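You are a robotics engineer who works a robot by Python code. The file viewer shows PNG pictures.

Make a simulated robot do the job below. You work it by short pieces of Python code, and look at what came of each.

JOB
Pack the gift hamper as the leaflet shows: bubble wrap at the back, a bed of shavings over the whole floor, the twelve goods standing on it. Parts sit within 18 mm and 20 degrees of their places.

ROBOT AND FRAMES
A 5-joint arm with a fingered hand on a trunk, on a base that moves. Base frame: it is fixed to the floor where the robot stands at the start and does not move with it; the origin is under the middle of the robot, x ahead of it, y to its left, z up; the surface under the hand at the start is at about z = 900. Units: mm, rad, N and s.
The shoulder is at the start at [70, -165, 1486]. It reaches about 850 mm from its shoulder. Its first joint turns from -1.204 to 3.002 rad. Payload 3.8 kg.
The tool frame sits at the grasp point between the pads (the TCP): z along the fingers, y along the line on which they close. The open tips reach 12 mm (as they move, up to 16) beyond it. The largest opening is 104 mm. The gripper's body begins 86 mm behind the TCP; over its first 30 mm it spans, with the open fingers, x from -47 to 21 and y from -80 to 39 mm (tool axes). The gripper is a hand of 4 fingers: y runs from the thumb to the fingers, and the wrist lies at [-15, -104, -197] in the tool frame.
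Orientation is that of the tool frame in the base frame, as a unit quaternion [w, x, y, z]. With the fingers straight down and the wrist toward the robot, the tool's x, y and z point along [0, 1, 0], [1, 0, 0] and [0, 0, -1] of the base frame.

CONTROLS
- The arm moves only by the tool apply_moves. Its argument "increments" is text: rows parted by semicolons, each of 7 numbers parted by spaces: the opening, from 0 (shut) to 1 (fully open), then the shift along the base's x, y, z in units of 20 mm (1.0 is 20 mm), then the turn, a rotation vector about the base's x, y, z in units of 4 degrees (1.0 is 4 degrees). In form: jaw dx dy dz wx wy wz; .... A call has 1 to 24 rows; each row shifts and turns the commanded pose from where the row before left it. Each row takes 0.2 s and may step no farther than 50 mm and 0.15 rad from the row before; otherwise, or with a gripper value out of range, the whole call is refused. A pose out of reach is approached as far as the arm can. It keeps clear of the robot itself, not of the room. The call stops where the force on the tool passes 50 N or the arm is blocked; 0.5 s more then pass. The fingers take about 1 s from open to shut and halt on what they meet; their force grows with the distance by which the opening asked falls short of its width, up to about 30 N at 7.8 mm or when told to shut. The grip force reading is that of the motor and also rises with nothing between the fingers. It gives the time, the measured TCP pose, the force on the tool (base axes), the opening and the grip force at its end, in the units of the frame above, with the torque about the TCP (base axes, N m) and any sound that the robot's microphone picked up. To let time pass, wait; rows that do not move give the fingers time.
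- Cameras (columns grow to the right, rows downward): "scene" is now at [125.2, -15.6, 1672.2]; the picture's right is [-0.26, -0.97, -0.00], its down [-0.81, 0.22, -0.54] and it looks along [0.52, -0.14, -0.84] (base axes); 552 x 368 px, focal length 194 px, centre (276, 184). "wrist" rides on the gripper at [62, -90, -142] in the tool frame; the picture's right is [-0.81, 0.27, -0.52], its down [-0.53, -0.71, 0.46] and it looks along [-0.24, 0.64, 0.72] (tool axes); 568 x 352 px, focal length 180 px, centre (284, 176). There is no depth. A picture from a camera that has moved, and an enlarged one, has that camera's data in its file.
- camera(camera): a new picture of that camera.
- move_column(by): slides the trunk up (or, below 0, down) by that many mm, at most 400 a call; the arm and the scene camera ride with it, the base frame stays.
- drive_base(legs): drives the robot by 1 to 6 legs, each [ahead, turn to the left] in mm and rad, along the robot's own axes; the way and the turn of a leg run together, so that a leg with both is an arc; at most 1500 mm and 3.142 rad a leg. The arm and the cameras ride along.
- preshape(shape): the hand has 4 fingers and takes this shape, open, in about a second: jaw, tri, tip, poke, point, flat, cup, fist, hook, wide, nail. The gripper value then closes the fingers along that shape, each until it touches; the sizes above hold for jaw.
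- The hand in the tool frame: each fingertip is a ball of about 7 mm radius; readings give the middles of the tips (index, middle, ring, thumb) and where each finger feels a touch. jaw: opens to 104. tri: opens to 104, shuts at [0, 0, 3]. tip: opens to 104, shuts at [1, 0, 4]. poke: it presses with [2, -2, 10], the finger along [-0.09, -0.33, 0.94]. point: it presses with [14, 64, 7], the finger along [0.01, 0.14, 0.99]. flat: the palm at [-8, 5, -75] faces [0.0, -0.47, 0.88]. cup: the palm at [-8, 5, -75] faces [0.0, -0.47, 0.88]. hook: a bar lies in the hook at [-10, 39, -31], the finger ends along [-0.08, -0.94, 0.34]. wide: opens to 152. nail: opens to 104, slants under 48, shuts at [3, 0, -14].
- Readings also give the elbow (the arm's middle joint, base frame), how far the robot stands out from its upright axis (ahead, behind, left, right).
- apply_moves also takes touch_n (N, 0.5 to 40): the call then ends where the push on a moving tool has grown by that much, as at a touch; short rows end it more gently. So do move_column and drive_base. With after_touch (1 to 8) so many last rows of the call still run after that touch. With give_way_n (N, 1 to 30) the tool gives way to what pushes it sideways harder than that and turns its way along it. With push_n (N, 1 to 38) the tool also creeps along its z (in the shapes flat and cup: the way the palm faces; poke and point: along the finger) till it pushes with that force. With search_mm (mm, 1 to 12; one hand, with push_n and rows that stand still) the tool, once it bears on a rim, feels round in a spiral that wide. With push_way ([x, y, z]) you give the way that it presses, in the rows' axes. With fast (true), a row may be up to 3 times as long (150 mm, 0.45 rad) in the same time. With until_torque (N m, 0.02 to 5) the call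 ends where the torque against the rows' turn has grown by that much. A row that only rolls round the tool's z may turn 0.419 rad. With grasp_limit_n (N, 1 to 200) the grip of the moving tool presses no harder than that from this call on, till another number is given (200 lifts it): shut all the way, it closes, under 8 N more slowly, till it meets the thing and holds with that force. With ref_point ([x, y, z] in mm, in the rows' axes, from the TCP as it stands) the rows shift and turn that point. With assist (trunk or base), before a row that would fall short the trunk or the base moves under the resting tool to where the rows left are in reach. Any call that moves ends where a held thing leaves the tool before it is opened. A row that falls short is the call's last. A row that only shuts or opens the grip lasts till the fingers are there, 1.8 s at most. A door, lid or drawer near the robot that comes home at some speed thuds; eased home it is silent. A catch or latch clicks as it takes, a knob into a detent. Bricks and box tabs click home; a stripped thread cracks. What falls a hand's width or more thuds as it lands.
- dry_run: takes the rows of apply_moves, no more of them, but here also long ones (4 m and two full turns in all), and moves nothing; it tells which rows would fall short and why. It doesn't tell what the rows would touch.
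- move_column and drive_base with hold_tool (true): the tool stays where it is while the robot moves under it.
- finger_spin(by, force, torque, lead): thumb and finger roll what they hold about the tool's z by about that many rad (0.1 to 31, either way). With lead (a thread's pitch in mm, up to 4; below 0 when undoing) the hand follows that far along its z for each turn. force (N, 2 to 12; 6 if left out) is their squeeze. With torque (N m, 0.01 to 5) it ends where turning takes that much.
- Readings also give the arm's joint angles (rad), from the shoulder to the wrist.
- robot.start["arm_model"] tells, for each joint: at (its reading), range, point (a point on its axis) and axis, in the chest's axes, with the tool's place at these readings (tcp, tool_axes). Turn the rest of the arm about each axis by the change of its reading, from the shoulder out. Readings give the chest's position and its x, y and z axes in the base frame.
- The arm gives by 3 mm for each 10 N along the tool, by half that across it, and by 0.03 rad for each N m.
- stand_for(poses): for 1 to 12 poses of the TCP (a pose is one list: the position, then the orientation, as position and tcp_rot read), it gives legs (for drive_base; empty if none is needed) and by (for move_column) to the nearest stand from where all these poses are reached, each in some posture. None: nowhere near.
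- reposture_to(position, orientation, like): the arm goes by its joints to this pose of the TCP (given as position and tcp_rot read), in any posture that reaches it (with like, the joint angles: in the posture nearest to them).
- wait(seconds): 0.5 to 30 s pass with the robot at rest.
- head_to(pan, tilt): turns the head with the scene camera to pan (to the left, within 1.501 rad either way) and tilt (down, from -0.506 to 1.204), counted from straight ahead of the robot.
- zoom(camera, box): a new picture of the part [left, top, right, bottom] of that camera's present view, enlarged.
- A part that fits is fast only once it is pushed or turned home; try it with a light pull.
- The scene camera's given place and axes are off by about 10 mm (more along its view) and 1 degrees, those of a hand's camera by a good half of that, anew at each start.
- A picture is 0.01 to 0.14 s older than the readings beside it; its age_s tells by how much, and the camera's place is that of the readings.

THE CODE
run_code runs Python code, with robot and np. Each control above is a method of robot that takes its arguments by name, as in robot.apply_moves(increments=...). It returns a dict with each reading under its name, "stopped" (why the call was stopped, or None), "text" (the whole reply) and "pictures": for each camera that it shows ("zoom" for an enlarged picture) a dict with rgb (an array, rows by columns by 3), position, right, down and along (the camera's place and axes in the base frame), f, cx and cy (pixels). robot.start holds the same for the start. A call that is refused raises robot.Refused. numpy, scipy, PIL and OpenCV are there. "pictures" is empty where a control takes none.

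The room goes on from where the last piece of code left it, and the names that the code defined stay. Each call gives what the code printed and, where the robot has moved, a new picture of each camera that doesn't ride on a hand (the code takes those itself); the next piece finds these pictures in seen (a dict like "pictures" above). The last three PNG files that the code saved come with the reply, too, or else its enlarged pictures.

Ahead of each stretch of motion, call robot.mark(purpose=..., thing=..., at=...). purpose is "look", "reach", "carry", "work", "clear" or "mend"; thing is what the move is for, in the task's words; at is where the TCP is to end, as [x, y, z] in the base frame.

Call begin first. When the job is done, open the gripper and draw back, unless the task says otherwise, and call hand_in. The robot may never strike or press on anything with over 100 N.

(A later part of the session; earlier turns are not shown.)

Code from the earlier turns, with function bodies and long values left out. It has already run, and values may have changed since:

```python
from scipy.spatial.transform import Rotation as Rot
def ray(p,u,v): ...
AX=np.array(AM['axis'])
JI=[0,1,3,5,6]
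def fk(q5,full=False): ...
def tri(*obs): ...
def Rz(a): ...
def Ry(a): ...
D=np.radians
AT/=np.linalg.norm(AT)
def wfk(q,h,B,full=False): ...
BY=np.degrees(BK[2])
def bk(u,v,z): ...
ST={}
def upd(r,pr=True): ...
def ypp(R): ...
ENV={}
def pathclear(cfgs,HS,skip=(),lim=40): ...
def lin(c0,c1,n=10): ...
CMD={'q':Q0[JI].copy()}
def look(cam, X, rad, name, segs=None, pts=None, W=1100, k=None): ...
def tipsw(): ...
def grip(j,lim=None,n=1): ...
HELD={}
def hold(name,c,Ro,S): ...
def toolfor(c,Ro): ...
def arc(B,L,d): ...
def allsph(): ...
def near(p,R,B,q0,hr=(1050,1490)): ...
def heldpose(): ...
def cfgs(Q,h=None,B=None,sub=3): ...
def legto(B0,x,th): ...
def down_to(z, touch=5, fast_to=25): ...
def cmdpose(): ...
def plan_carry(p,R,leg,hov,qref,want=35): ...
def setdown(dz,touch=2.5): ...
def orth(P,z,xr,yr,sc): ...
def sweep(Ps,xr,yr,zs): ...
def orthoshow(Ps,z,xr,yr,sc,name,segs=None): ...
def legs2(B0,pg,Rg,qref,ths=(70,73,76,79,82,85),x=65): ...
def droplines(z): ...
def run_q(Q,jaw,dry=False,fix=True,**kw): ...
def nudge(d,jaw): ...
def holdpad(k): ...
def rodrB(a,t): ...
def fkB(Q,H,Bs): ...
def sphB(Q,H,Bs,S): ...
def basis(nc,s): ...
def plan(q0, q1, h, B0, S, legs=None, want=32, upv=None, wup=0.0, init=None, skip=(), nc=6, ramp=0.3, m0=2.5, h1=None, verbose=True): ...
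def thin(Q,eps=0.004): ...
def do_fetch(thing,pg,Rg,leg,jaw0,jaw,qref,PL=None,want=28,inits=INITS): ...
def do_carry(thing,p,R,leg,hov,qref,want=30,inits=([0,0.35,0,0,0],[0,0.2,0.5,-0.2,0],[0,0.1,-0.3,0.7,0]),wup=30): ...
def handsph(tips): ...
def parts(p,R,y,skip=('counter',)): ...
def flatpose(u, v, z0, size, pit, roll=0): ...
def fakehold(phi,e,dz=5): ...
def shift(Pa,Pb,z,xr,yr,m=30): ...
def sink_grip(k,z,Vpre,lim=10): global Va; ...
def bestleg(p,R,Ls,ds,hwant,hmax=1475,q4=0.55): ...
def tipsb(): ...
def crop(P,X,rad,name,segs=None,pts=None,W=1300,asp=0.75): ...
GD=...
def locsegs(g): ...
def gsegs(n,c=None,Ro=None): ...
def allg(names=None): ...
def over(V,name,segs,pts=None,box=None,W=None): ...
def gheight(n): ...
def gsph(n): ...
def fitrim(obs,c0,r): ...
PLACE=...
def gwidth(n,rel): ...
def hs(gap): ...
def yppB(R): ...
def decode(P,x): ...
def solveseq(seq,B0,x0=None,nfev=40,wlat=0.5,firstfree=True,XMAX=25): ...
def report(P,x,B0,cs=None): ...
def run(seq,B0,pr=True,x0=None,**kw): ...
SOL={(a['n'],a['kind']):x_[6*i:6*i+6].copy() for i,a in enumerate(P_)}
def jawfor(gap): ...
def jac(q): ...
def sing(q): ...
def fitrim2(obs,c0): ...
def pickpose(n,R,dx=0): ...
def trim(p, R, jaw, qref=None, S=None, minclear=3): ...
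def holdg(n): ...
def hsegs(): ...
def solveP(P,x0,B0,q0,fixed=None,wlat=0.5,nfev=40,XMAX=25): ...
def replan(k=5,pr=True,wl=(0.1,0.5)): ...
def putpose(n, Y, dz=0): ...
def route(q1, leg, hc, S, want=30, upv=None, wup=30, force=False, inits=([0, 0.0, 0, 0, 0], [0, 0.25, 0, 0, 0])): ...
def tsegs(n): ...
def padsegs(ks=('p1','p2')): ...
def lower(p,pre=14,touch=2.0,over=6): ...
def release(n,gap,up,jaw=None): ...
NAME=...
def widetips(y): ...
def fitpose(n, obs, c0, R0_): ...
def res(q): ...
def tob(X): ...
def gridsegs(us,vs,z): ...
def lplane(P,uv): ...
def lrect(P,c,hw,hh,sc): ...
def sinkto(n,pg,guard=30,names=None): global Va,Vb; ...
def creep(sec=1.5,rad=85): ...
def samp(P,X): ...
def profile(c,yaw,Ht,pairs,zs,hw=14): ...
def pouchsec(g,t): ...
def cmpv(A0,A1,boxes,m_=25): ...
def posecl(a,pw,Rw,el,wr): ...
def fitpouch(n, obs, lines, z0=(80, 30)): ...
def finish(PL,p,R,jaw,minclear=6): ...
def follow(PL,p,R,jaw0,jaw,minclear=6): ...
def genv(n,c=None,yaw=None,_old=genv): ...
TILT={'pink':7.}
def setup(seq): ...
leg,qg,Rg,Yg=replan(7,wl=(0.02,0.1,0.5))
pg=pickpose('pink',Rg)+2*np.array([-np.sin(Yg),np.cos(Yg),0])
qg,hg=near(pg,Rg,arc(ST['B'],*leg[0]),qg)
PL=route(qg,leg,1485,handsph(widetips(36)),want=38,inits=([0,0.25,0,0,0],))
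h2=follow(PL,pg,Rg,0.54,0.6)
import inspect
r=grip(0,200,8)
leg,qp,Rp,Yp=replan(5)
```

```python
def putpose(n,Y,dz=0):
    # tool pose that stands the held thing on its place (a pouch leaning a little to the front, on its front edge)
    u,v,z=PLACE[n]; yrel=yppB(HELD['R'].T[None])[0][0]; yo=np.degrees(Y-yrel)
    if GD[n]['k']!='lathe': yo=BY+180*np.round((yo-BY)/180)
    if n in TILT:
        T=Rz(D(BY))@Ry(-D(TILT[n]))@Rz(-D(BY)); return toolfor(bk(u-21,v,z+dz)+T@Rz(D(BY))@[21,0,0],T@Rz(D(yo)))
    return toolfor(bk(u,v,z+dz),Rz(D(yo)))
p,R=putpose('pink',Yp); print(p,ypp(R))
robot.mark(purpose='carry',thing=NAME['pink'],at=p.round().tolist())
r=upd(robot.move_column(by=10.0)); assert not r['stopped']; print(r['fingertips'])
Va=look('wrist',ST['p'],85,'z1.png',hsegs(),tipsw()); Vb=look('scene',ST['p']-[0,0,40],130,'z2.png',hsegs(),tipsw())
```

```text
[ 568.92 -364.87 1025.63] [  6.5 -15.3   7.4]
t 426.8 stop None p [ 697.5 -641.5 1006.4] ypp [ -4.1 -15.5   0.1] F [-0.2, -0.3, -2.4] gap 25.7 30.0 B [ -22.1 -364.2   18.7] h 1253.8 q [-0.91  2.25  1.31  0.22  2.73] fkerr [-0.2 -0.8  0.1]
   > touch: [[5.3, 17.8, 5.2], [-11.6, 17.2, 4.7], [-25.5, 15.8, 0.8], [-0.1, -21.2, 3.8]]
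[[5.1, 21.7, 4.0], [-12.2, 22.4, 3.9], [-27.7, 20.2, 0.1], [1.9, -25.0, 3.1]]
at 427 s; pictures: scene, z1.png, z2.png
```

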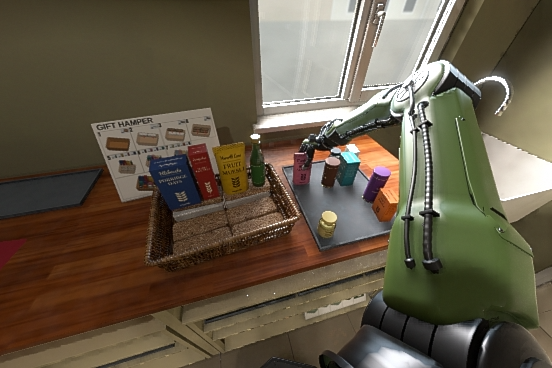

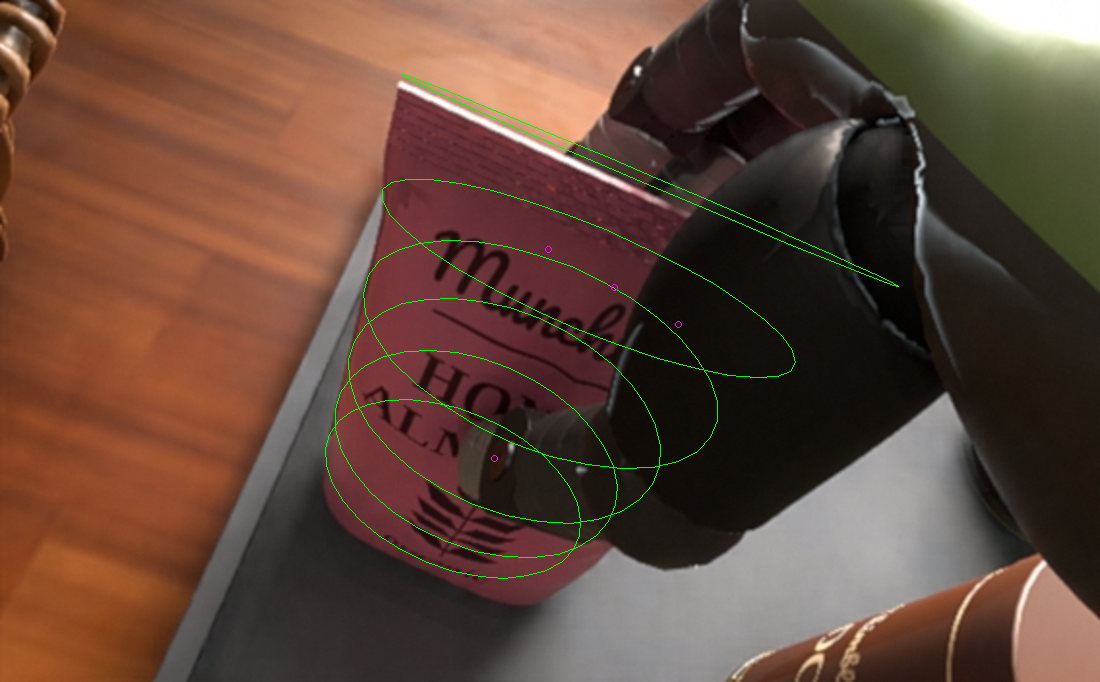

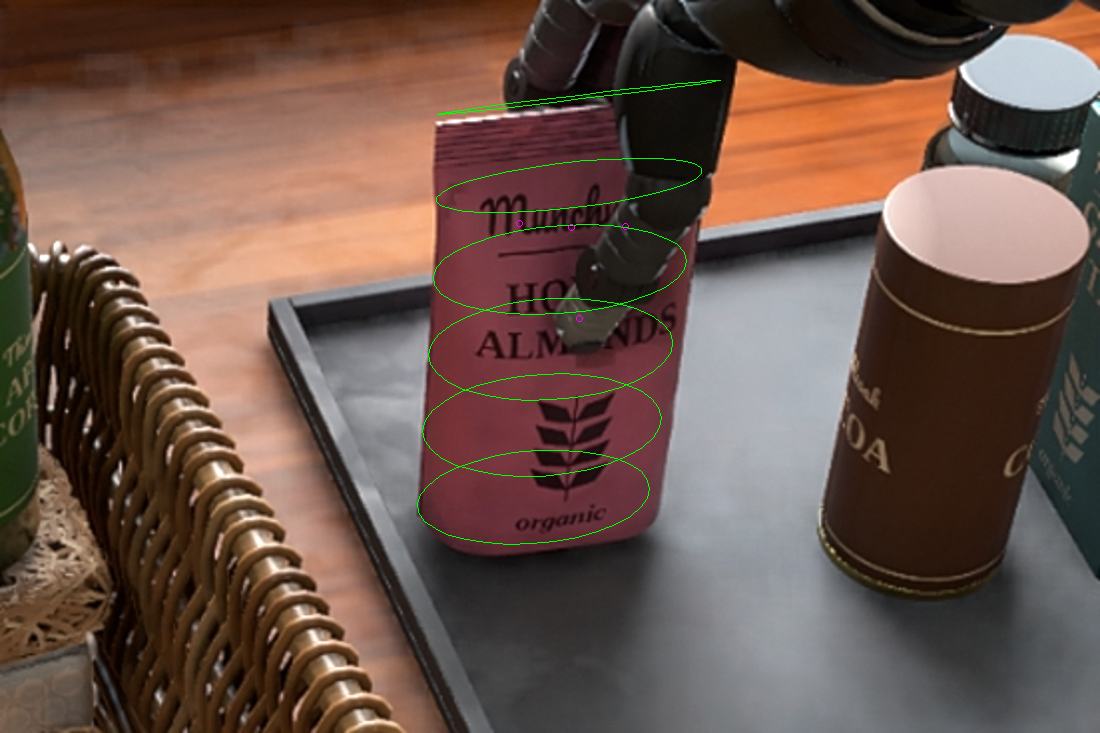

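```python
print(pathclear([(CMD['q'],h,ST['B']) for h in np.linspace(ST['h'],1485,12)],allsph()))
r=upd(robot.move_column(by=float(1485-ST['h']))); assert not r['stopped']; print(r['fingertips'])
Va=look('wrist',ST['p'],85,'z1.png',hsegs(),tipsw()); Vb=look('scene',ST['p']-[0,0,30],110,'z2.png',hsegs(),tipsw())
```

```text
{'counter': (11.9, 'sph69', '0/11')}
t 430.0 stop None p [ 698.4 -641.3 1238.1] ypp [ -4.2 -15.5   0.1] F [0.5, 0.4, -1.8] gap 25.4 30.5 B [ -22.9 -365.3   18.7] h 1485.5 q [-0.91  2.25  1.31  0.21  2.73] fkerr [1.4 0.3 0.3]
   > touch: [[4.9, 18.5, 4.3], [-11.4, 18.4, 5.1], [-25.8, 17.1, 1.1], [-1.2, -21.4, 4.2]]
[[4.7, 20.8, 4.3], [-12.2, 22.4, 3.9], [-27.8, 21.4, -0.5], [-1.1, -24.8, 2.7]]
at 430 s; pictures: scene, z1.png, z2.png
```

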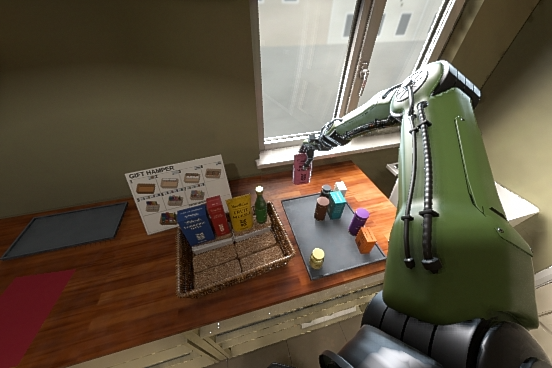

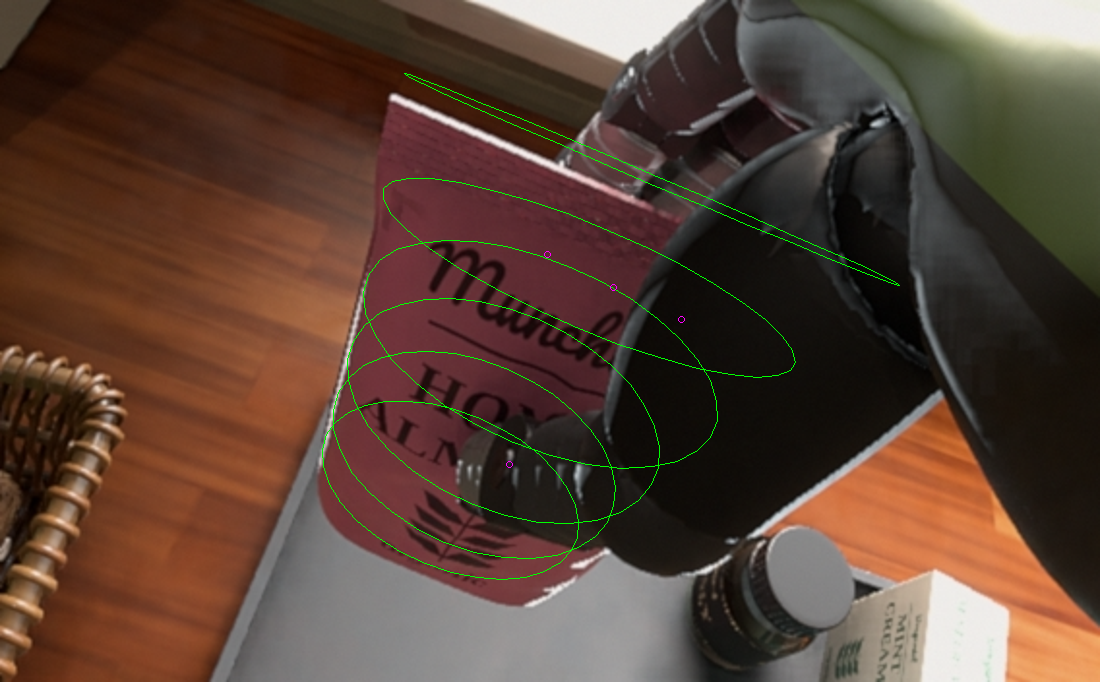

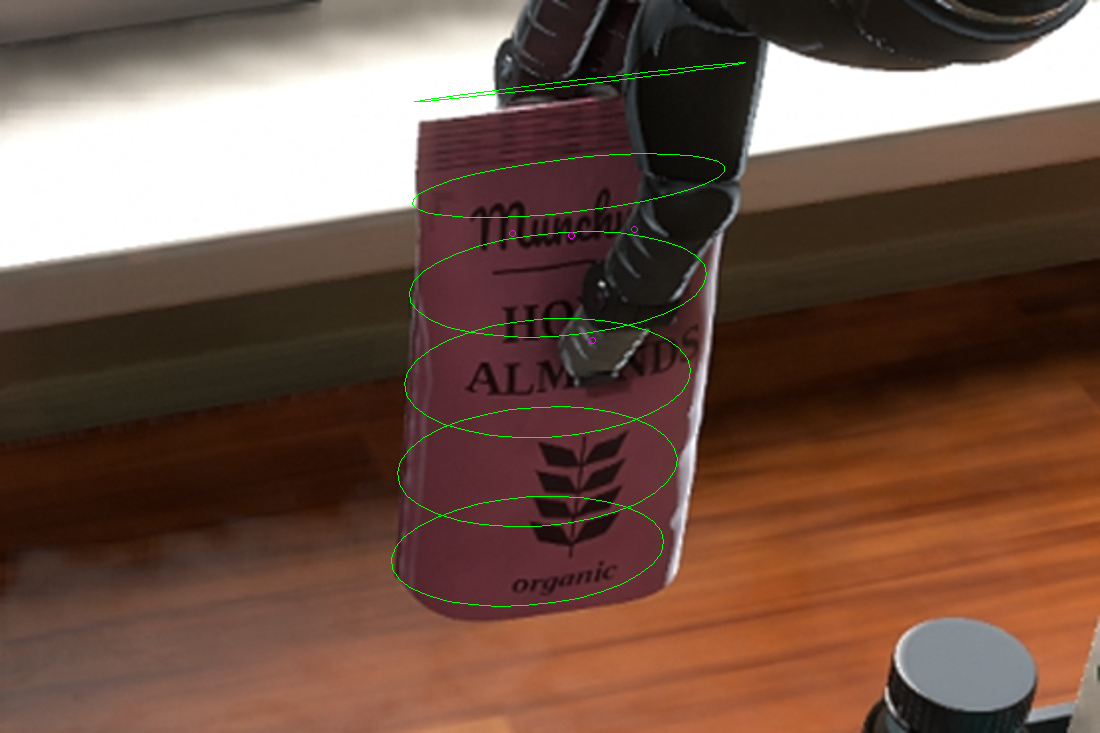

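```python
Va=look('wrist',ST['p']+ST['R']@[0,0,15],75,'z1.png',None,None,W=1300); Vb=look('scene',ST['p']-[0,0,20],90,'z2.png',None,None,W=1300)
```

```text
at 430 s; pictures: z1.png, z2.png
```

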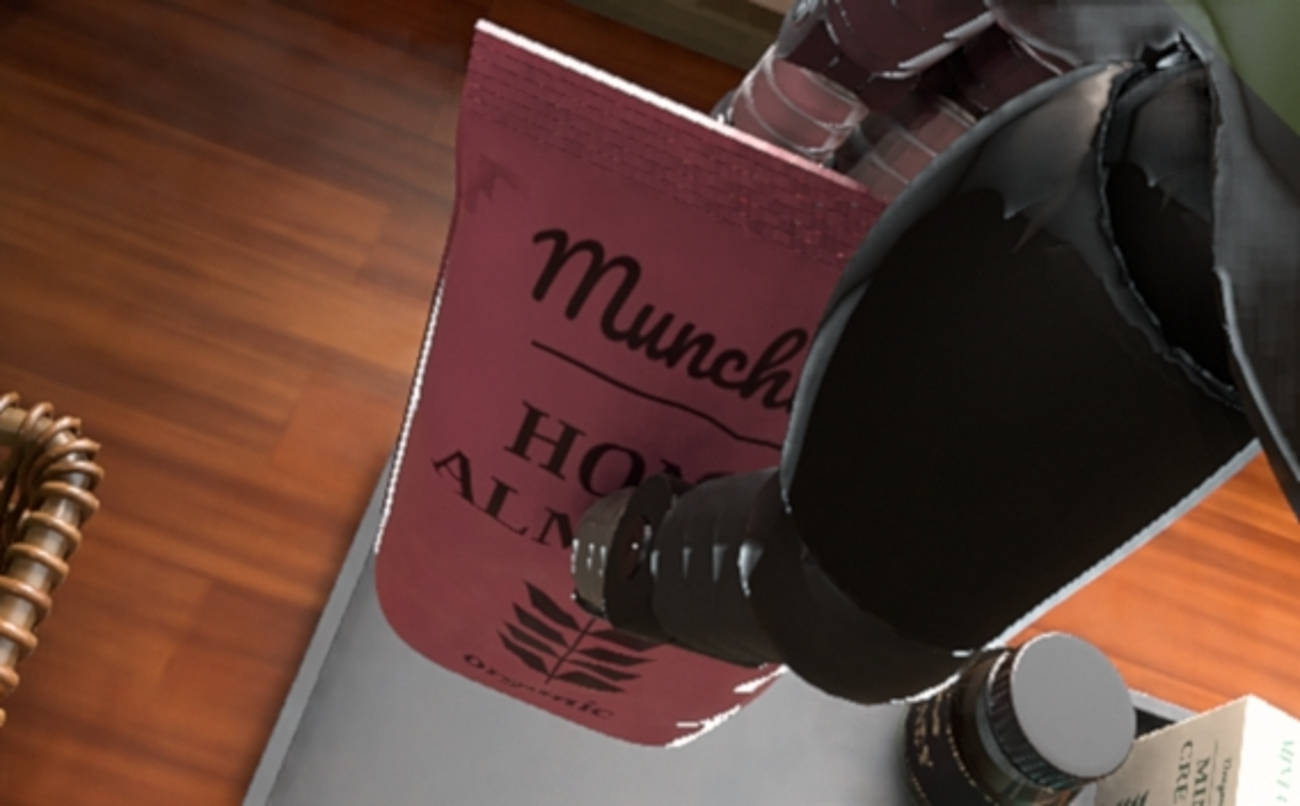

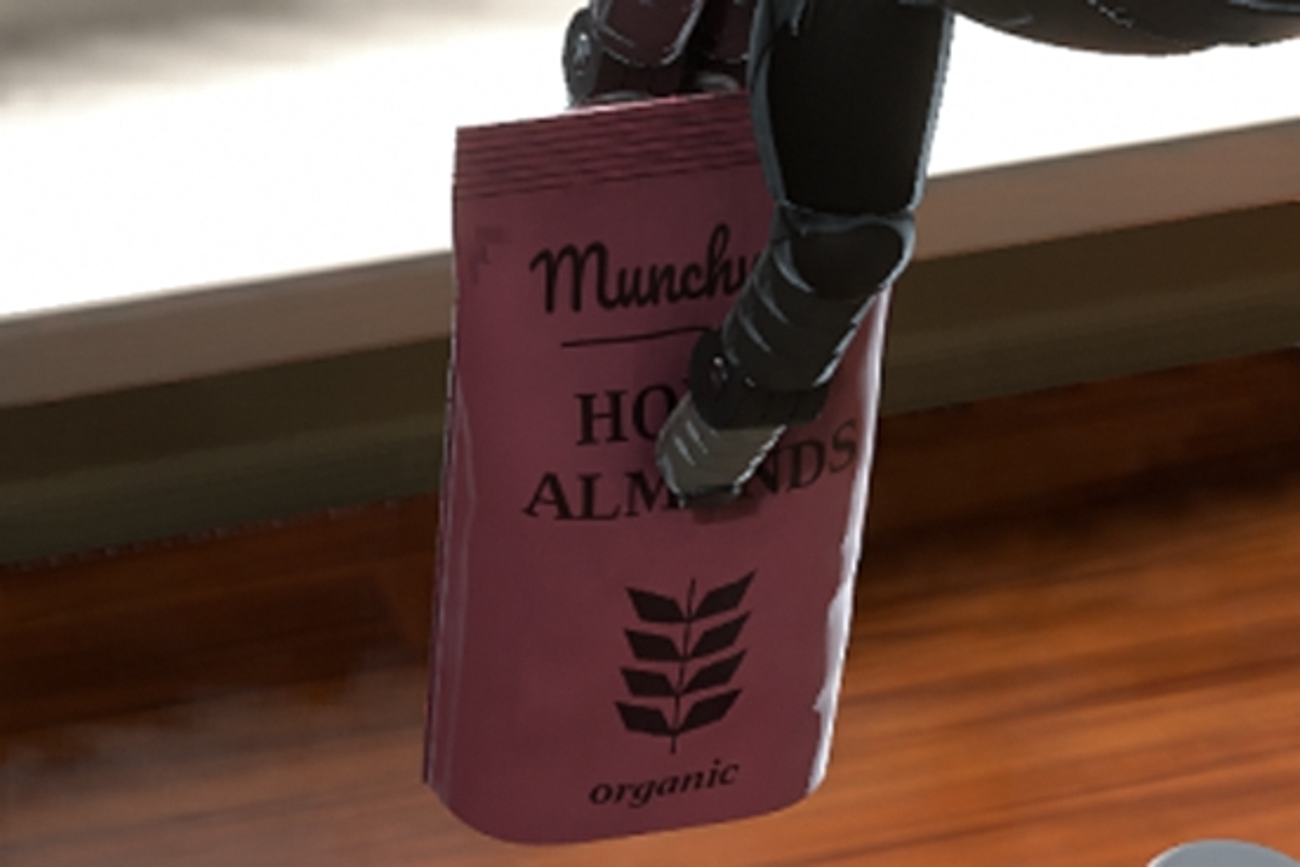

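```python
c0=ST['p']+ST['R']@HELD['c']; R0=ST['R']@HELD['R']
for nm,a,b in [('corner',(476,25),(457,128)),('line',(532,343),(562,345)),('Hlt',(524,403),(576,396)),('Alb',(432,461),(523,512)),('leafTL',(526,581),(626,587)),('stem',(544,686),(673,753)),('leafBR',(639,679),(741,689)),('leafBL',(500,633),(615,703)),('o',(473,660),(600,793)),('c',(605,713),(728,773))]:
    X,e=tri((Va,a),(Vb,b)); print(nm,(R0.T@(X-c0)).round(1),e)
for V,uv in ((Va,(860,190)),(Va,(650,100)),(Vb,(740,92))):
    o,d=ray(V,*uv); o=R0.T@(o-c0); d=R0.T@d; t=(143.5-o[2])/d[2]; print((o+t*d).round(1))
```

```text
corner [ -3.8  40.8 143.4] [0.5, 0.5]
line [-13.5  22.8 103.9] [0.3, 0.3]
Hlt [-17.2  20.8  95.7] [0.3, 0.3]
Alb [-19.9  29.2  74.4] [0.3, 0.3]
leafTL [-24.3  10.5  58.2] [0.0, 0.0]
stem [-25.6  -1.2  19.1] [0.2, 0.2]
leafBR [-21.6 -14.5  28.3] [0.1, 0.1]
leafBL [-24.    9.9  31.4] [0.1, 0.1]
o [-23.4  11.    9.9] [0.3, 0.3]
c [-23.2 -13.5   9.9] [0.1, 0.1]
[ -3.5  -2.6 143.5]
[ -3.4  21.4 143.5]
[ -4.   -7.4 143.5]
at 430 s; pictures: none, as the robot has not moved
```

```python
hold('pink',c0+R0@[-0.3,0,-1.5],R0@Ry(-D(1.3)),gsph('pink')); TILT['pink']=8.0
leg,qp,Rp,Yp=replan(5); print(leg,qp,ypp(Rp))
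p,R=putpose('pink',Yp); print(p,ypp(R))
B1=arc(ST['B'],*leg[0]); qp2,hp=near(p,R,B1,qp); print(qp2,hp)
HW=handsph(widetips(28.5))
print('down held',pathclear([(qp2,h,B1) for h in np.linspace(1485,hp,15)],allsph()))
print('up open',pathclear([(qp2,h,B1) for h in np.linspace(1485,hp,15)],HW))
print('sing',sing(qp2))
```

```text
pink   put  ypp    5  -14    3 B   157  -316   23 h  928 L  185 lat  -17 q [ 3.42  2.73  4.31 -0.79  1.3 ] yellow 16 9 own 1245 4519.4
brown  pick ypp   20   18 -134 B    49 -1345  145 h 1428 L -1034 lat   -6 q [-1.04  1.07  0.4   0.29  1.  ] teal 16 8 own -20 1190.5
brown  put  ypp   28   17 -136 B   -53 -1035   76 h 1187 L  326 lat  -14 q [-1.08  2.63  0.88  0.43  1.43] basket 60 -31 own -23 2958.5
teal   pick ypp   -8   -8  117 B    52  -798   61 h 1133 L  259 lat  -11 q [-0.54  1.61  0.65  2.07  2.18] purple 60 9 own -17 1004.4
teal   put  ypp   95   -7  118 B   106  -480   98 h 1344 L  322 lat    5 q [-1.85  2.28  0.55  2.14  0.89] pink 61 15 own -17 1775.6
[[185.27250727378626, 0.06813762340013618]] [ 3.42  2.73  4.31 -0.79  1.3 ] [  4.5 -13.7   2.8]
[ 569.47 -364.83 1027.57] [  6.4 -15.3   7.1]
None None
Traceback (most recent call last):
  File "code209", line 6, in <module>
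    print('down held',pathclear([(qp2,h,B1) for h in np.linspace(1485,hp,15)],allsph()))
                                                     ~~~~~~~~~~~^^^^^^^^^^^^
TypeError: unsupported operand type(s) for -: 'NoneType' and 'int'
at 430 s; pictures: none, as the robot has not moved
```

```python
Rheld=R0.copy()
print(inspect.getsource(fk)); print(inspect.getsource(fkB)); print(robot.start['arm_model'].keys()); print(robot.start['arm_model']['tool_axes'])
import types
gl=set()
for k,v in list(globals().items()):
    if isinstance(v,types.FunctionType) and v.__globals__ is globals():
        def walk(co):
            for n_ in co.co_names: gl.add(n_)
            for c_ in co.co_consts:
                if isinstance(c_,types.CodeType): walk(c_)
        walk(v.__code__)
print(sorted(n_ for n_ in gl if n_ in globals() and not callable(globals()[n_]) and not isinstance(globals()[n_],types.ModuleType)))
```

```text
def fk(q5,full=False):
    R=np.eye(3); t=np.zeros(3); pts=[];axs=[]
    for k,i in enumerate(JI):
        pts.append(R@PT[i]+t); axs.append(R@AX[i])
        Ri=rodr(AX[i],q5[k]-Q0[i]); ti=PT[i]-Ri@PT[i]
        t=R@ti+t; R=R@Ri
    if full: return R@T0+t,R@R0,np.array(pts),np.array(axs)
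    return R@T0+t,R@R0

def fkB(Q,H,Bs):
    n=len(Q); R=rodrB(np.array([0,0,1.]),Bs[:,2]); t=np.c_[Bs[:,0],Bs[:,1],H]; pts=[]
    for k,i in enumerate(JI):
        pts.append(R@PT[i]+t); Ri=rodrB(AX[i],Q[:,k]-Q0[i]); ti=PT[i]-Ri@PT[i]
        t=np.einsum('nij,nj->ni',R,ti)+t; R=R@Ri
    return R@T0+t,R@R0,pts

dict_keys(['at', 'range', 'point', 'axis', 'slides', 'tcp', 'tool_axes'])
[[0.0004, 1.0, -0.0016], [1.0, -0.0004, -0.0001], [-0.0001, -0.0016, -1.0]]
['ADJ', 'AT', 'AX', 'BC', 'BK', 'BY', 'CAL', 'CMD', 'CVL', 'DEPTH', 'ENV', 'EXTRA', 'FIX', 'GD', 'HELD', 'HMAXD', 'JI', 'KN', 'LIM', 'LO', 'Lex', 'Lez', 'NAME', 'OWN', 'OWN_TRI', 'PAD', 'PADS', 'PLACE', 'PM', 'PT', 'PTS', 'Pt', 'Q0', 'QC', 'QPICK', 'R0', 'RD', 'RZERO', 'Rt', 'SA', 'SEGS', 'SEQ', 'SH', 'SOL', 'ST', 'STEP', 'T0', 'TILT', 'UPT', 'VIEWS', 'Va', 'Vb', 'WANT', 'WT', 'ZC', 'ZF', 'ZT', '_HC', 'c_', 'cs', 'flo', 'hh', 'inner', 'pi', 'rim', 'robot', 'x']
at 430 s; pictures: none, as the robot has not moved
```

```python
ta=np.array(robot.start['arm_model']['tool_axes'])
for M in (ta,ta.T):
    u_,_,vt_=np.linalg.svd(M); R0=u_@vt_
    pm,Rm=wfk(ST['q'],ST['h'],ST['B']); print((ST['p']-pm).round(1),np.degrees(Rot.from_matrix(Rm@ST['R'].T).as_rotvec()).round(2), (R0@AT).round(4), AX[JI[-1]].round(4))
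for k_,v_ in {('pink','put'):[-1,1.98,1.88,-0.71,2.76,D(4.5)],('brown','pick'):[-1,1.85,1.15,0.12,1.99,D(14)],('brown','put'):[-0.86,1.82,1.79,-0.21,1.58,D(49)],('teal','pick'):[-1.03,1.95,1.25,0.01,2.23,D(-8)],('teal','put'):[-0.76,2.01,1.75,0.24,1.49,D(94.5)]}.items(): SOL[k_]=np.array(v_,float)
leg,qp,Rp,Yp=replan(5); print(leg,qp,ypp(Rp))
p,R=putpose('pink',Yp); print(p,ypp(R))
B1=arc(ST['B'],*leg[0]); qp2,hp=near(p,R,B1,qp); print(qp2,hp)
HW=handsph(widetips(28.5))
print('down held',pathclear([(qp2,h,B1) for h in np.linspace(1485,hp,15)],allsph()))
print('up open',pathclear([(qp2,h,B1) for h in np.linspace(1485,hp,15)],HW))
print('sing',sing(qp2))
```

```text
[1.4 0.3 0.3] [ 0.14  0.06 -0.05] [ 0.6 -0.  -0.8] [ 0.6 -0.  -0.8]
[1.4 0.3 0.3] [ 0.05 -0.02 -0.07] [ 0.6 -0.  -0.8] [ 0.6 -0.  -0.8]
pink   put  ypp    5  -15    7 B   -92  -412   50 h 1402 L  -84 lat    0 q [-1.    1.96  1.88 -0.71  2.75] yellow 16 12 own 1240 2.6
brown  pick ypp   14    9    3 B   -59  -385   30 h 1361 L   43 lat    0 q [-1.    1.86  1.17  0.11  1.99] teal 30 28 own 10 1.6
brown  put  ypp   49    9    3 B   -46  -376   39 h 1416 L   16 lat    0 q [-0.86  1.82  1.8  -0.23  1.58] yellow 16 6 own 10 3.0
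teal   pick ypp   -8    3    4 B    42  -331   14 h 1363 L   99 lat    0 q [-1.03  1.95  1.26  0.    2.24] black 0 31 own 6 2.5
teal   put  ypp   95    3    4 B    -9  -367   55 h 1341 L  -62 lat    0 q [-0.75  2.03  1.78  0.23  1.49] red 60 20 own 6 2.5
[[-84.7944784046026, 0.5445015703361059]] [-1.    1.96  1.88 -0.71  2.75] [  4.5 -15.4   6.8]
[ 569.47 -364.83 1027.57] [  6.4 -15.3   7.1]
[-0.96  1.93  1.88 -0.68  2.68] 1397.3785844981953
down held {'yellow': (13.1, 'sph16', '12/14'), 'p1': (30.6, 'sph67', '9/14'), 'm1': (0.4, 'sph68', '14/14'), 'b1': (28.6, 'sph67', '13/14'), 'm2': (14.7, 'sph69', '14/14'), 'f1': (22.8, 'sph68', '14/14'), 'floor': (22.4, 'sph68', '14/14'), 'f2': (35.7, 'sph73', '14/14'), 'counter': (32.4, 'sph68', '14/14')}
up open {'yellow': (10.0, 'sph16', '12/14')}
sing (np.float64(0.21220996215516572), np.float64(0.44778678954313933), np.float64(0.18713382477203303))
at 430 s; pictures: none, as the robot has not moved
```

```python
qp=qp2
PL=route(qp,leg,ST['h'],allsph(),upv=HELD['R'][:,2],wup=80,want=40)
print(PL['Q1'] is None, len(PL['Q2']), PL['p'][::6].round())
```

```text
drive as it stands {'bottle': (0.8, 'sph73', '9/20'), 'yellow': (-6.4, 'sph68', '18/20'), 'red': (-18.9, 'sph69', '18/20'), 'blue': (6.7, 'sph69', '20/20')}
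   plan cost 3326 viol 0.0 qc [-0.79  2.32  1.79 -0.03  2.63] of 56 {'red': (33.3, 46), 'yellow': (31.8, 55)} tilt 8.018931759681974 zmax 1251.0
   plan cost 4938 viol 0.3 qc [-0.77  2.04  1.53  0.44  2.14] of 56 {'red': (18.3, 37), 'yellow': (22.6, 40)} tilt 8.018931759681974 zmax 1236.0
False 22 [[ 697. -641. 1236.]
 [ 677. -599. 1244.]
 [ 654. -560. 1251.]
 [ 626. -528. 1245.]
 [ 598. -455. 1220.]
 [ 556. -290. 1220.]
 [ 525. -233. 1189.]
 [ 536. -276. 1147.]
 [ 548. -316. 1127.]
 [ 568. -361. 1116.]]
at 430 s; pictures: none, as the robot has not moved
```

```python
src=inspect.getsource(plan).replace("            if upv is not None: r.append","            r.append([WLEN*(np.sqrt((np.diff(p,axis=0)**2).sum(1)+0.01).sum()-np.linalg.norm(p[-1]-p[0]))])\n            if upv is not None: r.append")
PLANSRC=src; WLEN=0.4; exec(src)
PL=route(qp,leg,ST['h'],allsph(),upv=HELD['R'][:,2],wup=80,want=38,inits=([0,0.0,0,0,0],[0,0.25,0,0,0],[-0.1,0.3,0.2,-0.3,0.1]))
print(PL['Q1'] is None, len(PL['Q2']), PL['p'][::4].round())
```

```text
drive as it stands {'bottle': (0.8, 'sph73', '9/20'), 'yellow': (-6.4, 'sph68', '18/20'), 'red': (-18.9, 'sph69', '18/20'), 'blue': (6.7, 'sph69', '20/20')}
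   plan cost 6221 viol 0.7 qc [-0.87  2.02  1.81 -0.16  2.37] of 56 {'bottle': (30.0, 27), 'yellow': (31.8, 55)} tilt 8.018931759681974 zmax 1236.0
   plan cost 8961 viol 0.8 qc [-0.88  2.16  1.86 -0.25  2.61] of 56 {'bottle': (29.6, 26), 'yellow': (31.8, 55)} tilt 8.018931759681974 zmax 1236.0
   plan cost 10782 viol 0.8 qc [-0.81  1.98  1.53  0.44  2.04] of 56 {'red': (19.3, 36), 'yellow': (22.5, 40)} tilt 8.018931759681974 zmax 1236.0
False 22 [[ 697. -641. 1236.]
 [ 677. -631. 1221.]
 [ 652. -619. 1204.]
 [ 632. -610. 1191.]
 [ 613. -602. 1177.]
 [ 580. -592. 1155.]
 [ 570. -535. 1145.]
 [ 564. -428. 1145.]
 [ 537. -324. 1145.]
 [ 528. -301. 1142.]
 [ 536. -310. 1135.]
 [ 544. -322. 1128.]
 [ 553. -336. 1121.]
 [ 564. -354. 1117.]]
at 430 s; pictures: none, as the robot has not moved
```

```python
h2=follow(PL,p,R,0,0); heldpose(); print(ST['fingertips'])
Va=look('wrist',ST['p']+ST['R']@[0,0,40],130,'z1.png',hsegs()+tsegs('pink')+allg(['yellow','red']),tipsw()); Vb=look('scene',ST['p']-[0,0,70],190,'z2.png',hsegs()+tsegs('pink')+allg(['yellow','red']),tipsw())
```

```text
t 432.1 stop None p [ 567.2 -589.2 1147.5] ypp [  5.3 -15.5  -0.9] F [0.0, -0.3, -2.4] gap 25.3 30.4 B [ -23.4 -364.5   18.7] h 1488.6 q [-0.86  2.01  1.8  -0.15  2.36] fkerr [ 1.  -0.4 -2. ]
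   > touch: [[4.8, 17.1, 4.7], [-11.1, 17.5, 5.1], [-26.8, 16.3, 0.7], [-1.4, -21.3, 4.5]]
   > joints allow a turn about the tool's z of: [0.0, 0.0]
t 434.4 stop None p [ 530.5 -297.9 1147.3] ypp [ 36.2 -15.5  -1. ] F [0.2, -1.0, -2.0] gap 25.3 29.9 B [ -91.2 -410.4   49.8] h 1487.8 q [-0.86  2.02  1.8  -0.14  2.37] fkerr [ 0.9  0.3 -0.5]
   > touch: [[5.2, 17.1, 5.2], [-11.9, 18.7, 4.9], [-26.4, 16.7, 0.4], [-1.1, -20.9, 3.9]]
   q2 [-0.96  1.92  1.88 -0.68  2.67] h 1397.613928342533
   arm path 9 {}
t 436.4 stop None p [ 569.2 -364.2 1118.8] ypp [  6.6 -15.3   7.4] F [-0.1, 0.9, -1.2] gap 25.2 29.6 B [ -90.7 -410.7   49.8] h 1487.8 q [-0.95  1.91  1.89 -0.69  2.65] fkerr [0.1 1.7 0.2]
   > touch: [[5.0, 17.1, 5.2], [-12.1, 18.4, 5.6], [-25.9, 16.7, 0.8], [-1.0, -21.1, 4.2]]
   > joints allow a turn about the tool's z of: [0.0, 0.0]
   off [-0.3  0.6 91.2] turn [ 0.1 -0.2  0.1]
   held at u,v,z [  -6.   -49.2 1026.2] yaw,pitch,roll [ 0.1 -8.2  0.1] lowest 1023.3
[[4.7, 20.8, 4.3], [-12.2, 22.4, 3.9], [-27.7, 20.2, -0.2], [-1.1, -24.8, 2.7]]
at 436 s; pictures: scene, z1.png, z2.png
```

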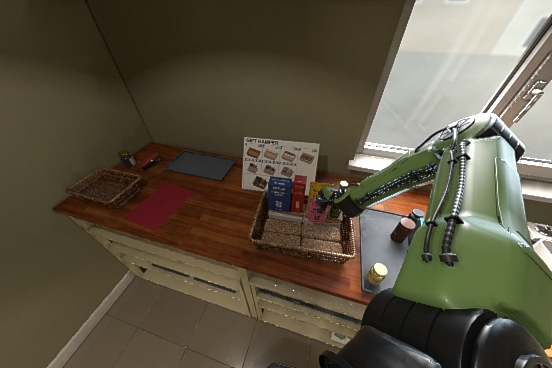

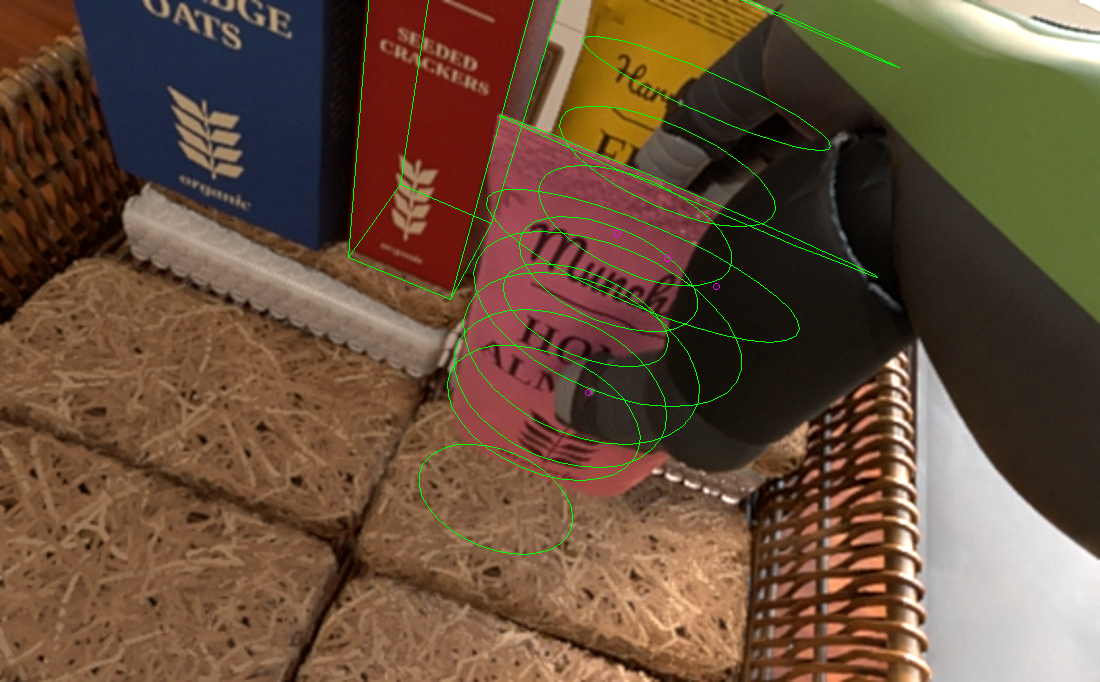

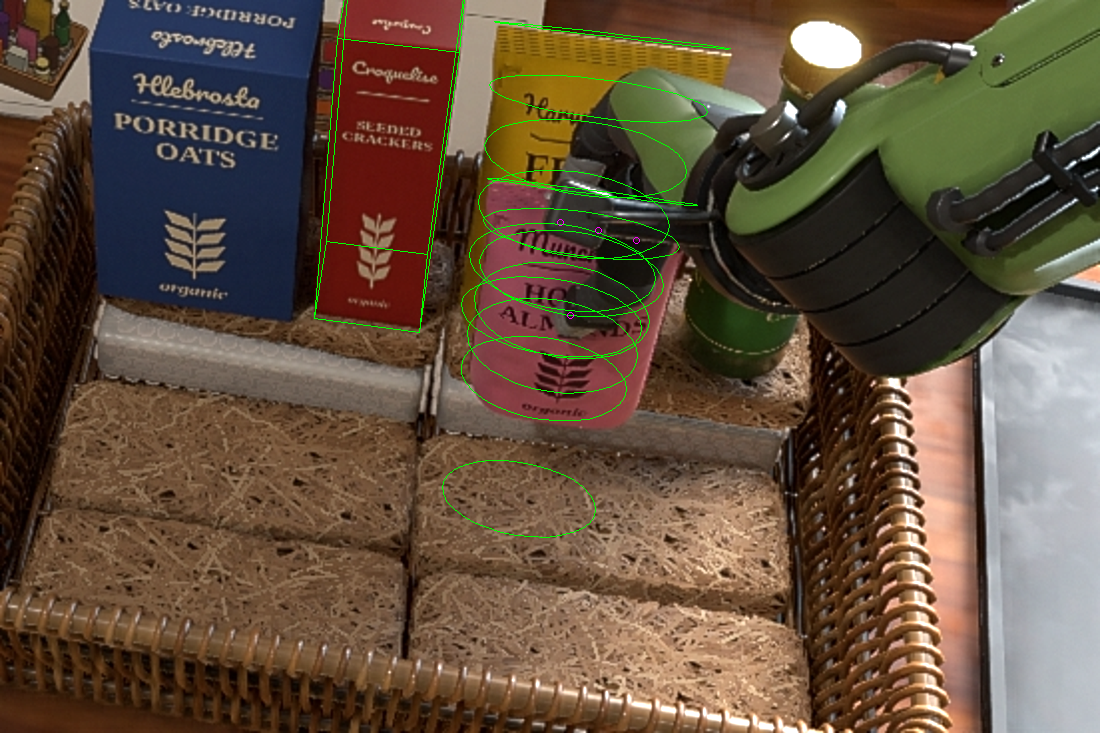

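```python
r=lower(p,pre=30,touch=1.8,over=5); print(r['fingertips'])
Va=look('wrist',ST['p']+ST['R']@[0,0,20],120,'z1.png',hsegs()+tsegs('pink'),tipsw()); Vb=look('scene',ST['p']-[0,0,10],150,'z2.png',hsegs()+tsegs('pink'),tipsw())
```

```text
t 437.7 stop None p [ 570.4 -365.2 1057.3] ypp [  6.6 -15.3   7.4] F [0.0, 0.6, -3.0] gap 25.2 30.0 B [ -91.8 -409.8   49.8] h 1426.1 q [-0.95  1.91  1.89 -0.69  2.66] fkerr [ 1.6 -0.9 -0.1]
   > touch: [[4.8, 17.2, 5.2], [-12.9, 17.9, 4.7], [-26.2, 17.1, 0.7], [-1.1, -21.1, 3.8]]
t 440.5 stop the force on the tool changed by as much as was asked; the commanded pose is now the measured one p [ 570.3 -366.  1026.6] ypp [  6.6 -15.2   7.3] F [0.5, -0.2, 2.0] gap 25.2 29.7 B [ -90.6 -410.4   49.8] h 1396.1 q [-0.95  1.91  1.88 -0.68  2.66] fkerr [-0.3 -0.1  0.3]
   > touch: [[5.9, 16.9, 4.7], [-12.4, 17.8, 5.4], [-25.7, 17.2, 1.2], [-0.5, -21.0, 4.4]]
   > stopped: the force on the tool changed by as much as was asked; the commanded pose is now the measured one
   held at u,v,z [ -5.2 -51.2 934. ] yaw,pitch,roll [ 0.2 -8.2 -0. ] lowest 931.2
[[4.7, 20.8, 4.3], [-12.2, 22.4, 3.9], [-29.4, 19.8, 0.7], [-1.1, -24.8, 2.7]]
at 440 s; pictures: scene, z1.png, z2.png
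```

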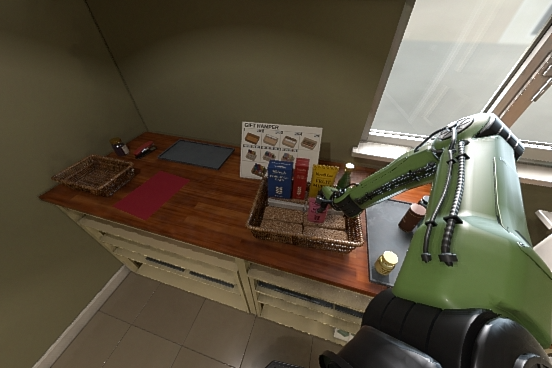

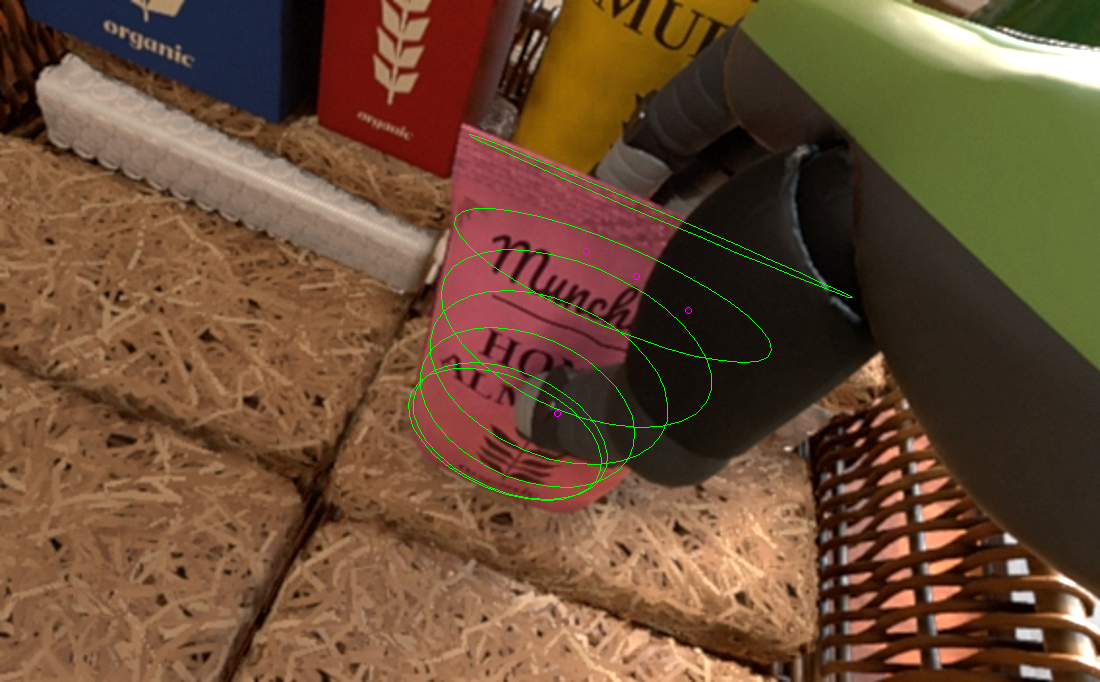

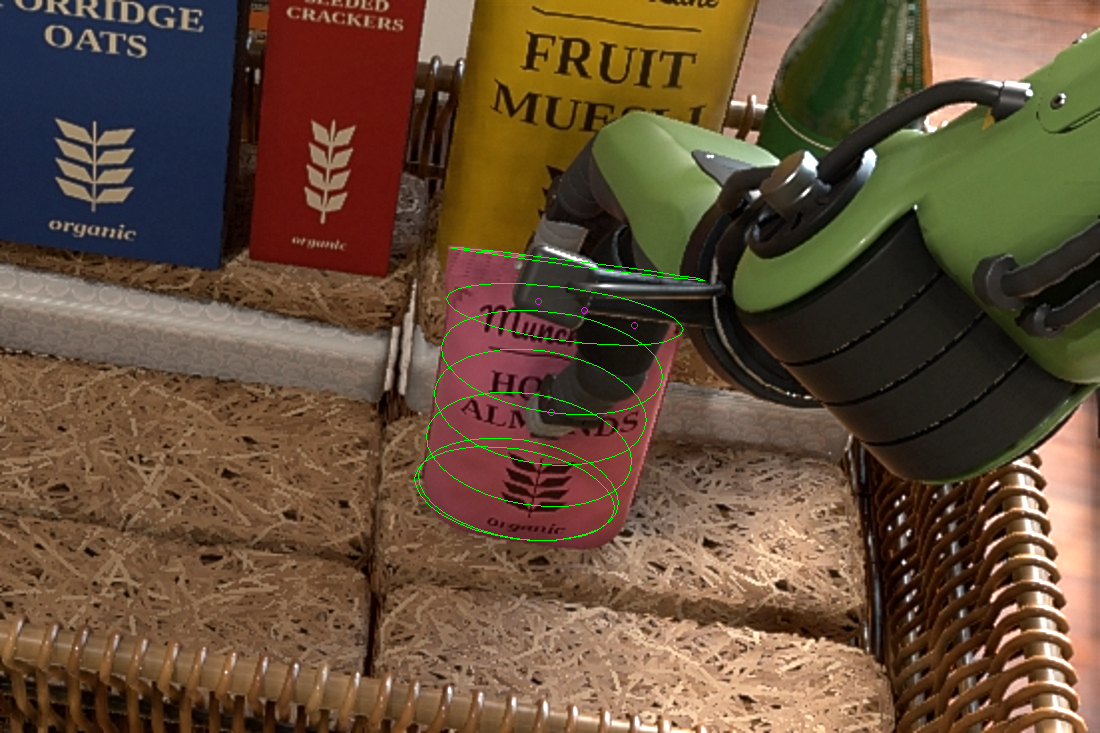

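```python
cpk=ST['p']+ST['R']@HELD['c']
r=release('pink',42,100)
GD['pink'].update(c=list(cpk[:2]),z=932.0,yaw=BY); ENV['pink']=genv('pink')
Va=look('wrist',ST['p']+ST['R']@[0,0,20],120,'z1.png',gsegs('pink'),tipsw()); Vb=look('scene',ST['p']-[0,0,10],150,'z2.png',gsegs('pink'),tipsw())
```

```text
t 441.7 stop None p [ 569.4 -363.4 1026.6] ypp [  6.6 -15.2   7.2] F [-0.1, -0.7, 0.9] gap 41.3 0.0 B [ -91.7 -411.2   49.8] h 1396.0 q [-0.96  1.92  1.89 -0.69  2.66] fkerr [ 0.7  2.2 -0. ]
   > mean force: [0.37, -0.5, 0.3]
   > touch: [-, [-11.7, 21.9, 5.2], -, -]
   > joints allow a turn about the tool's z of: [0.0, 0.0]
   tips [[5.9, 29.3, 3.6], [-10.8, 28.4, 3.5], [-27.6, 28.4, 0.0], [-0.6, -28.7, 2.6]]
at 442 s; pictures: scene, z1.png, z2.png
```

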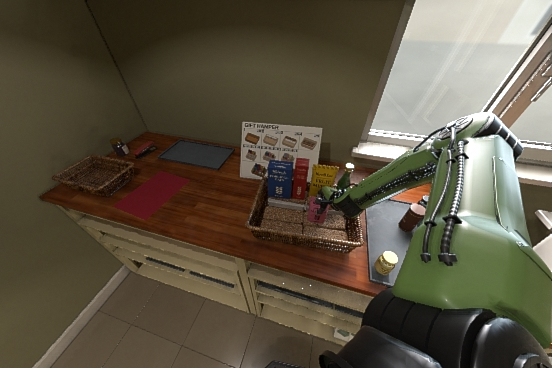

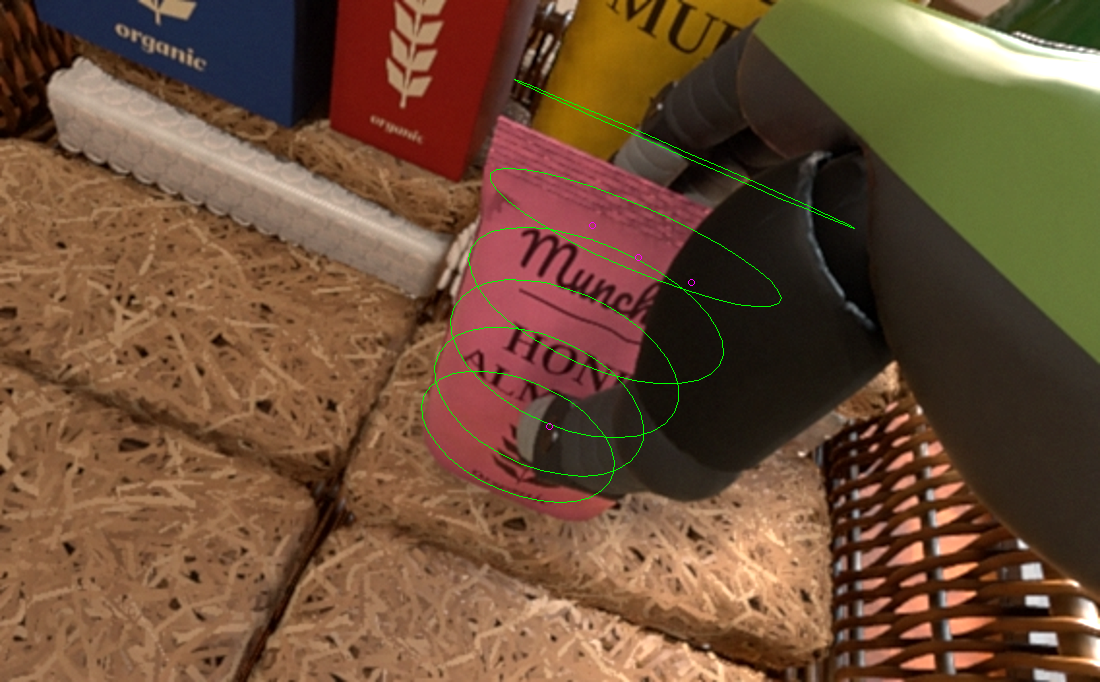

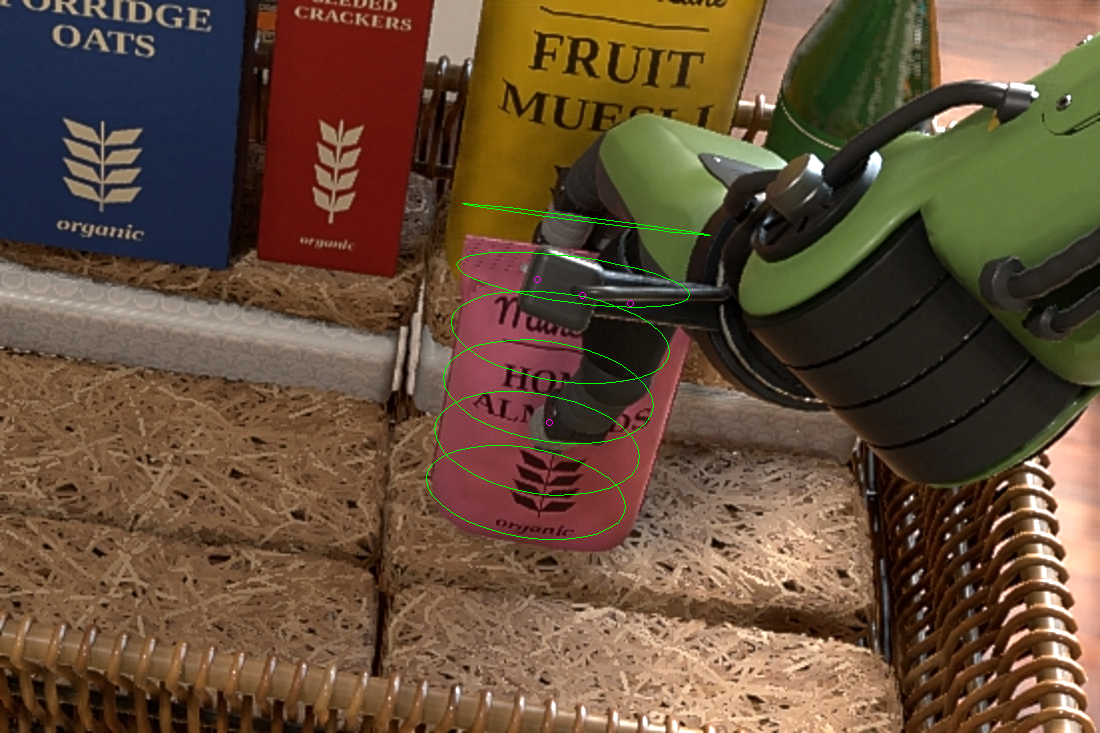

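```python
r=upd(robot.move_column(by=float(1485-ST['h']))); assert not r['stopped']
Va=look('wrist',bk(0,-50,1010),150,'z1.png',gsegs('pink')+gsegs('yellow'),tipsw()); Vb=look('scene',bk(20,-50,1030),170,'z2.png',gsegs('pink')+gsegs('yellow')[-2:]+gsegs('bottle'),tipsw())
leg,qg,Rg,Yg=replan(6); print(leg)
```

```text
t 443.3 stop None p [ 570.5 -364.4 1113.8] ypp [  6.6 -15.2   7.2] F [-0.1, 0.1, -0.3] gap 40.6 0.2 B [ -90.7 -409.3   49.8] h 1485.7 q [-0.95  1.91  1.89 -0.68  2.66] fkerr [ 0.5 -0.4 -2.4]
brown  pick ypp    2   -6    0 B   -41  -368   30 h 1361 L   64 lat    0 q [-0.99  1.79  1.06  0.3   2.26] teal 26 16 own 7 1.2
brown  put  ypp   39   -6    0 B   -24  -356   36 h 1417 L   21 lat    0 q [-0.89  1.85  1.74 -0.04  1.87] yellow 16 7 own 7 1.5
teal   pick ypp   -8    3    4 B    42  -326   14 h 1363 L   73 lat    0 q [-1.03  1.94  1.24  0.02  2.23] black 0 31 own 6 2.1
teal   put  ypp   95    3    4 B   -48  -389   55 h 1285 L -110 lat   -0 q [-0.7   2.14  1.63  0.41  1.61] red 60 20 own 6 2.6
purple pick ypp   28    3    1 B  -111  -438   21 h 1362 L  -80 lat   -0 q [-0.9   1.83  1.09  0.51  1.7 ] orange 43 19 own 13 0.8
purple put  ypp   60    3    1 B  -139  -463   62 h 1396 L  -38 lat   -0 q [-0.95  2.04  1.41  0.08  2.04] teal 1 7 own 13 1.7
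[[64.78646495683948, -0.3496885204947575]]
at 443 s; pictures: scene, z1.png, z2.png
```

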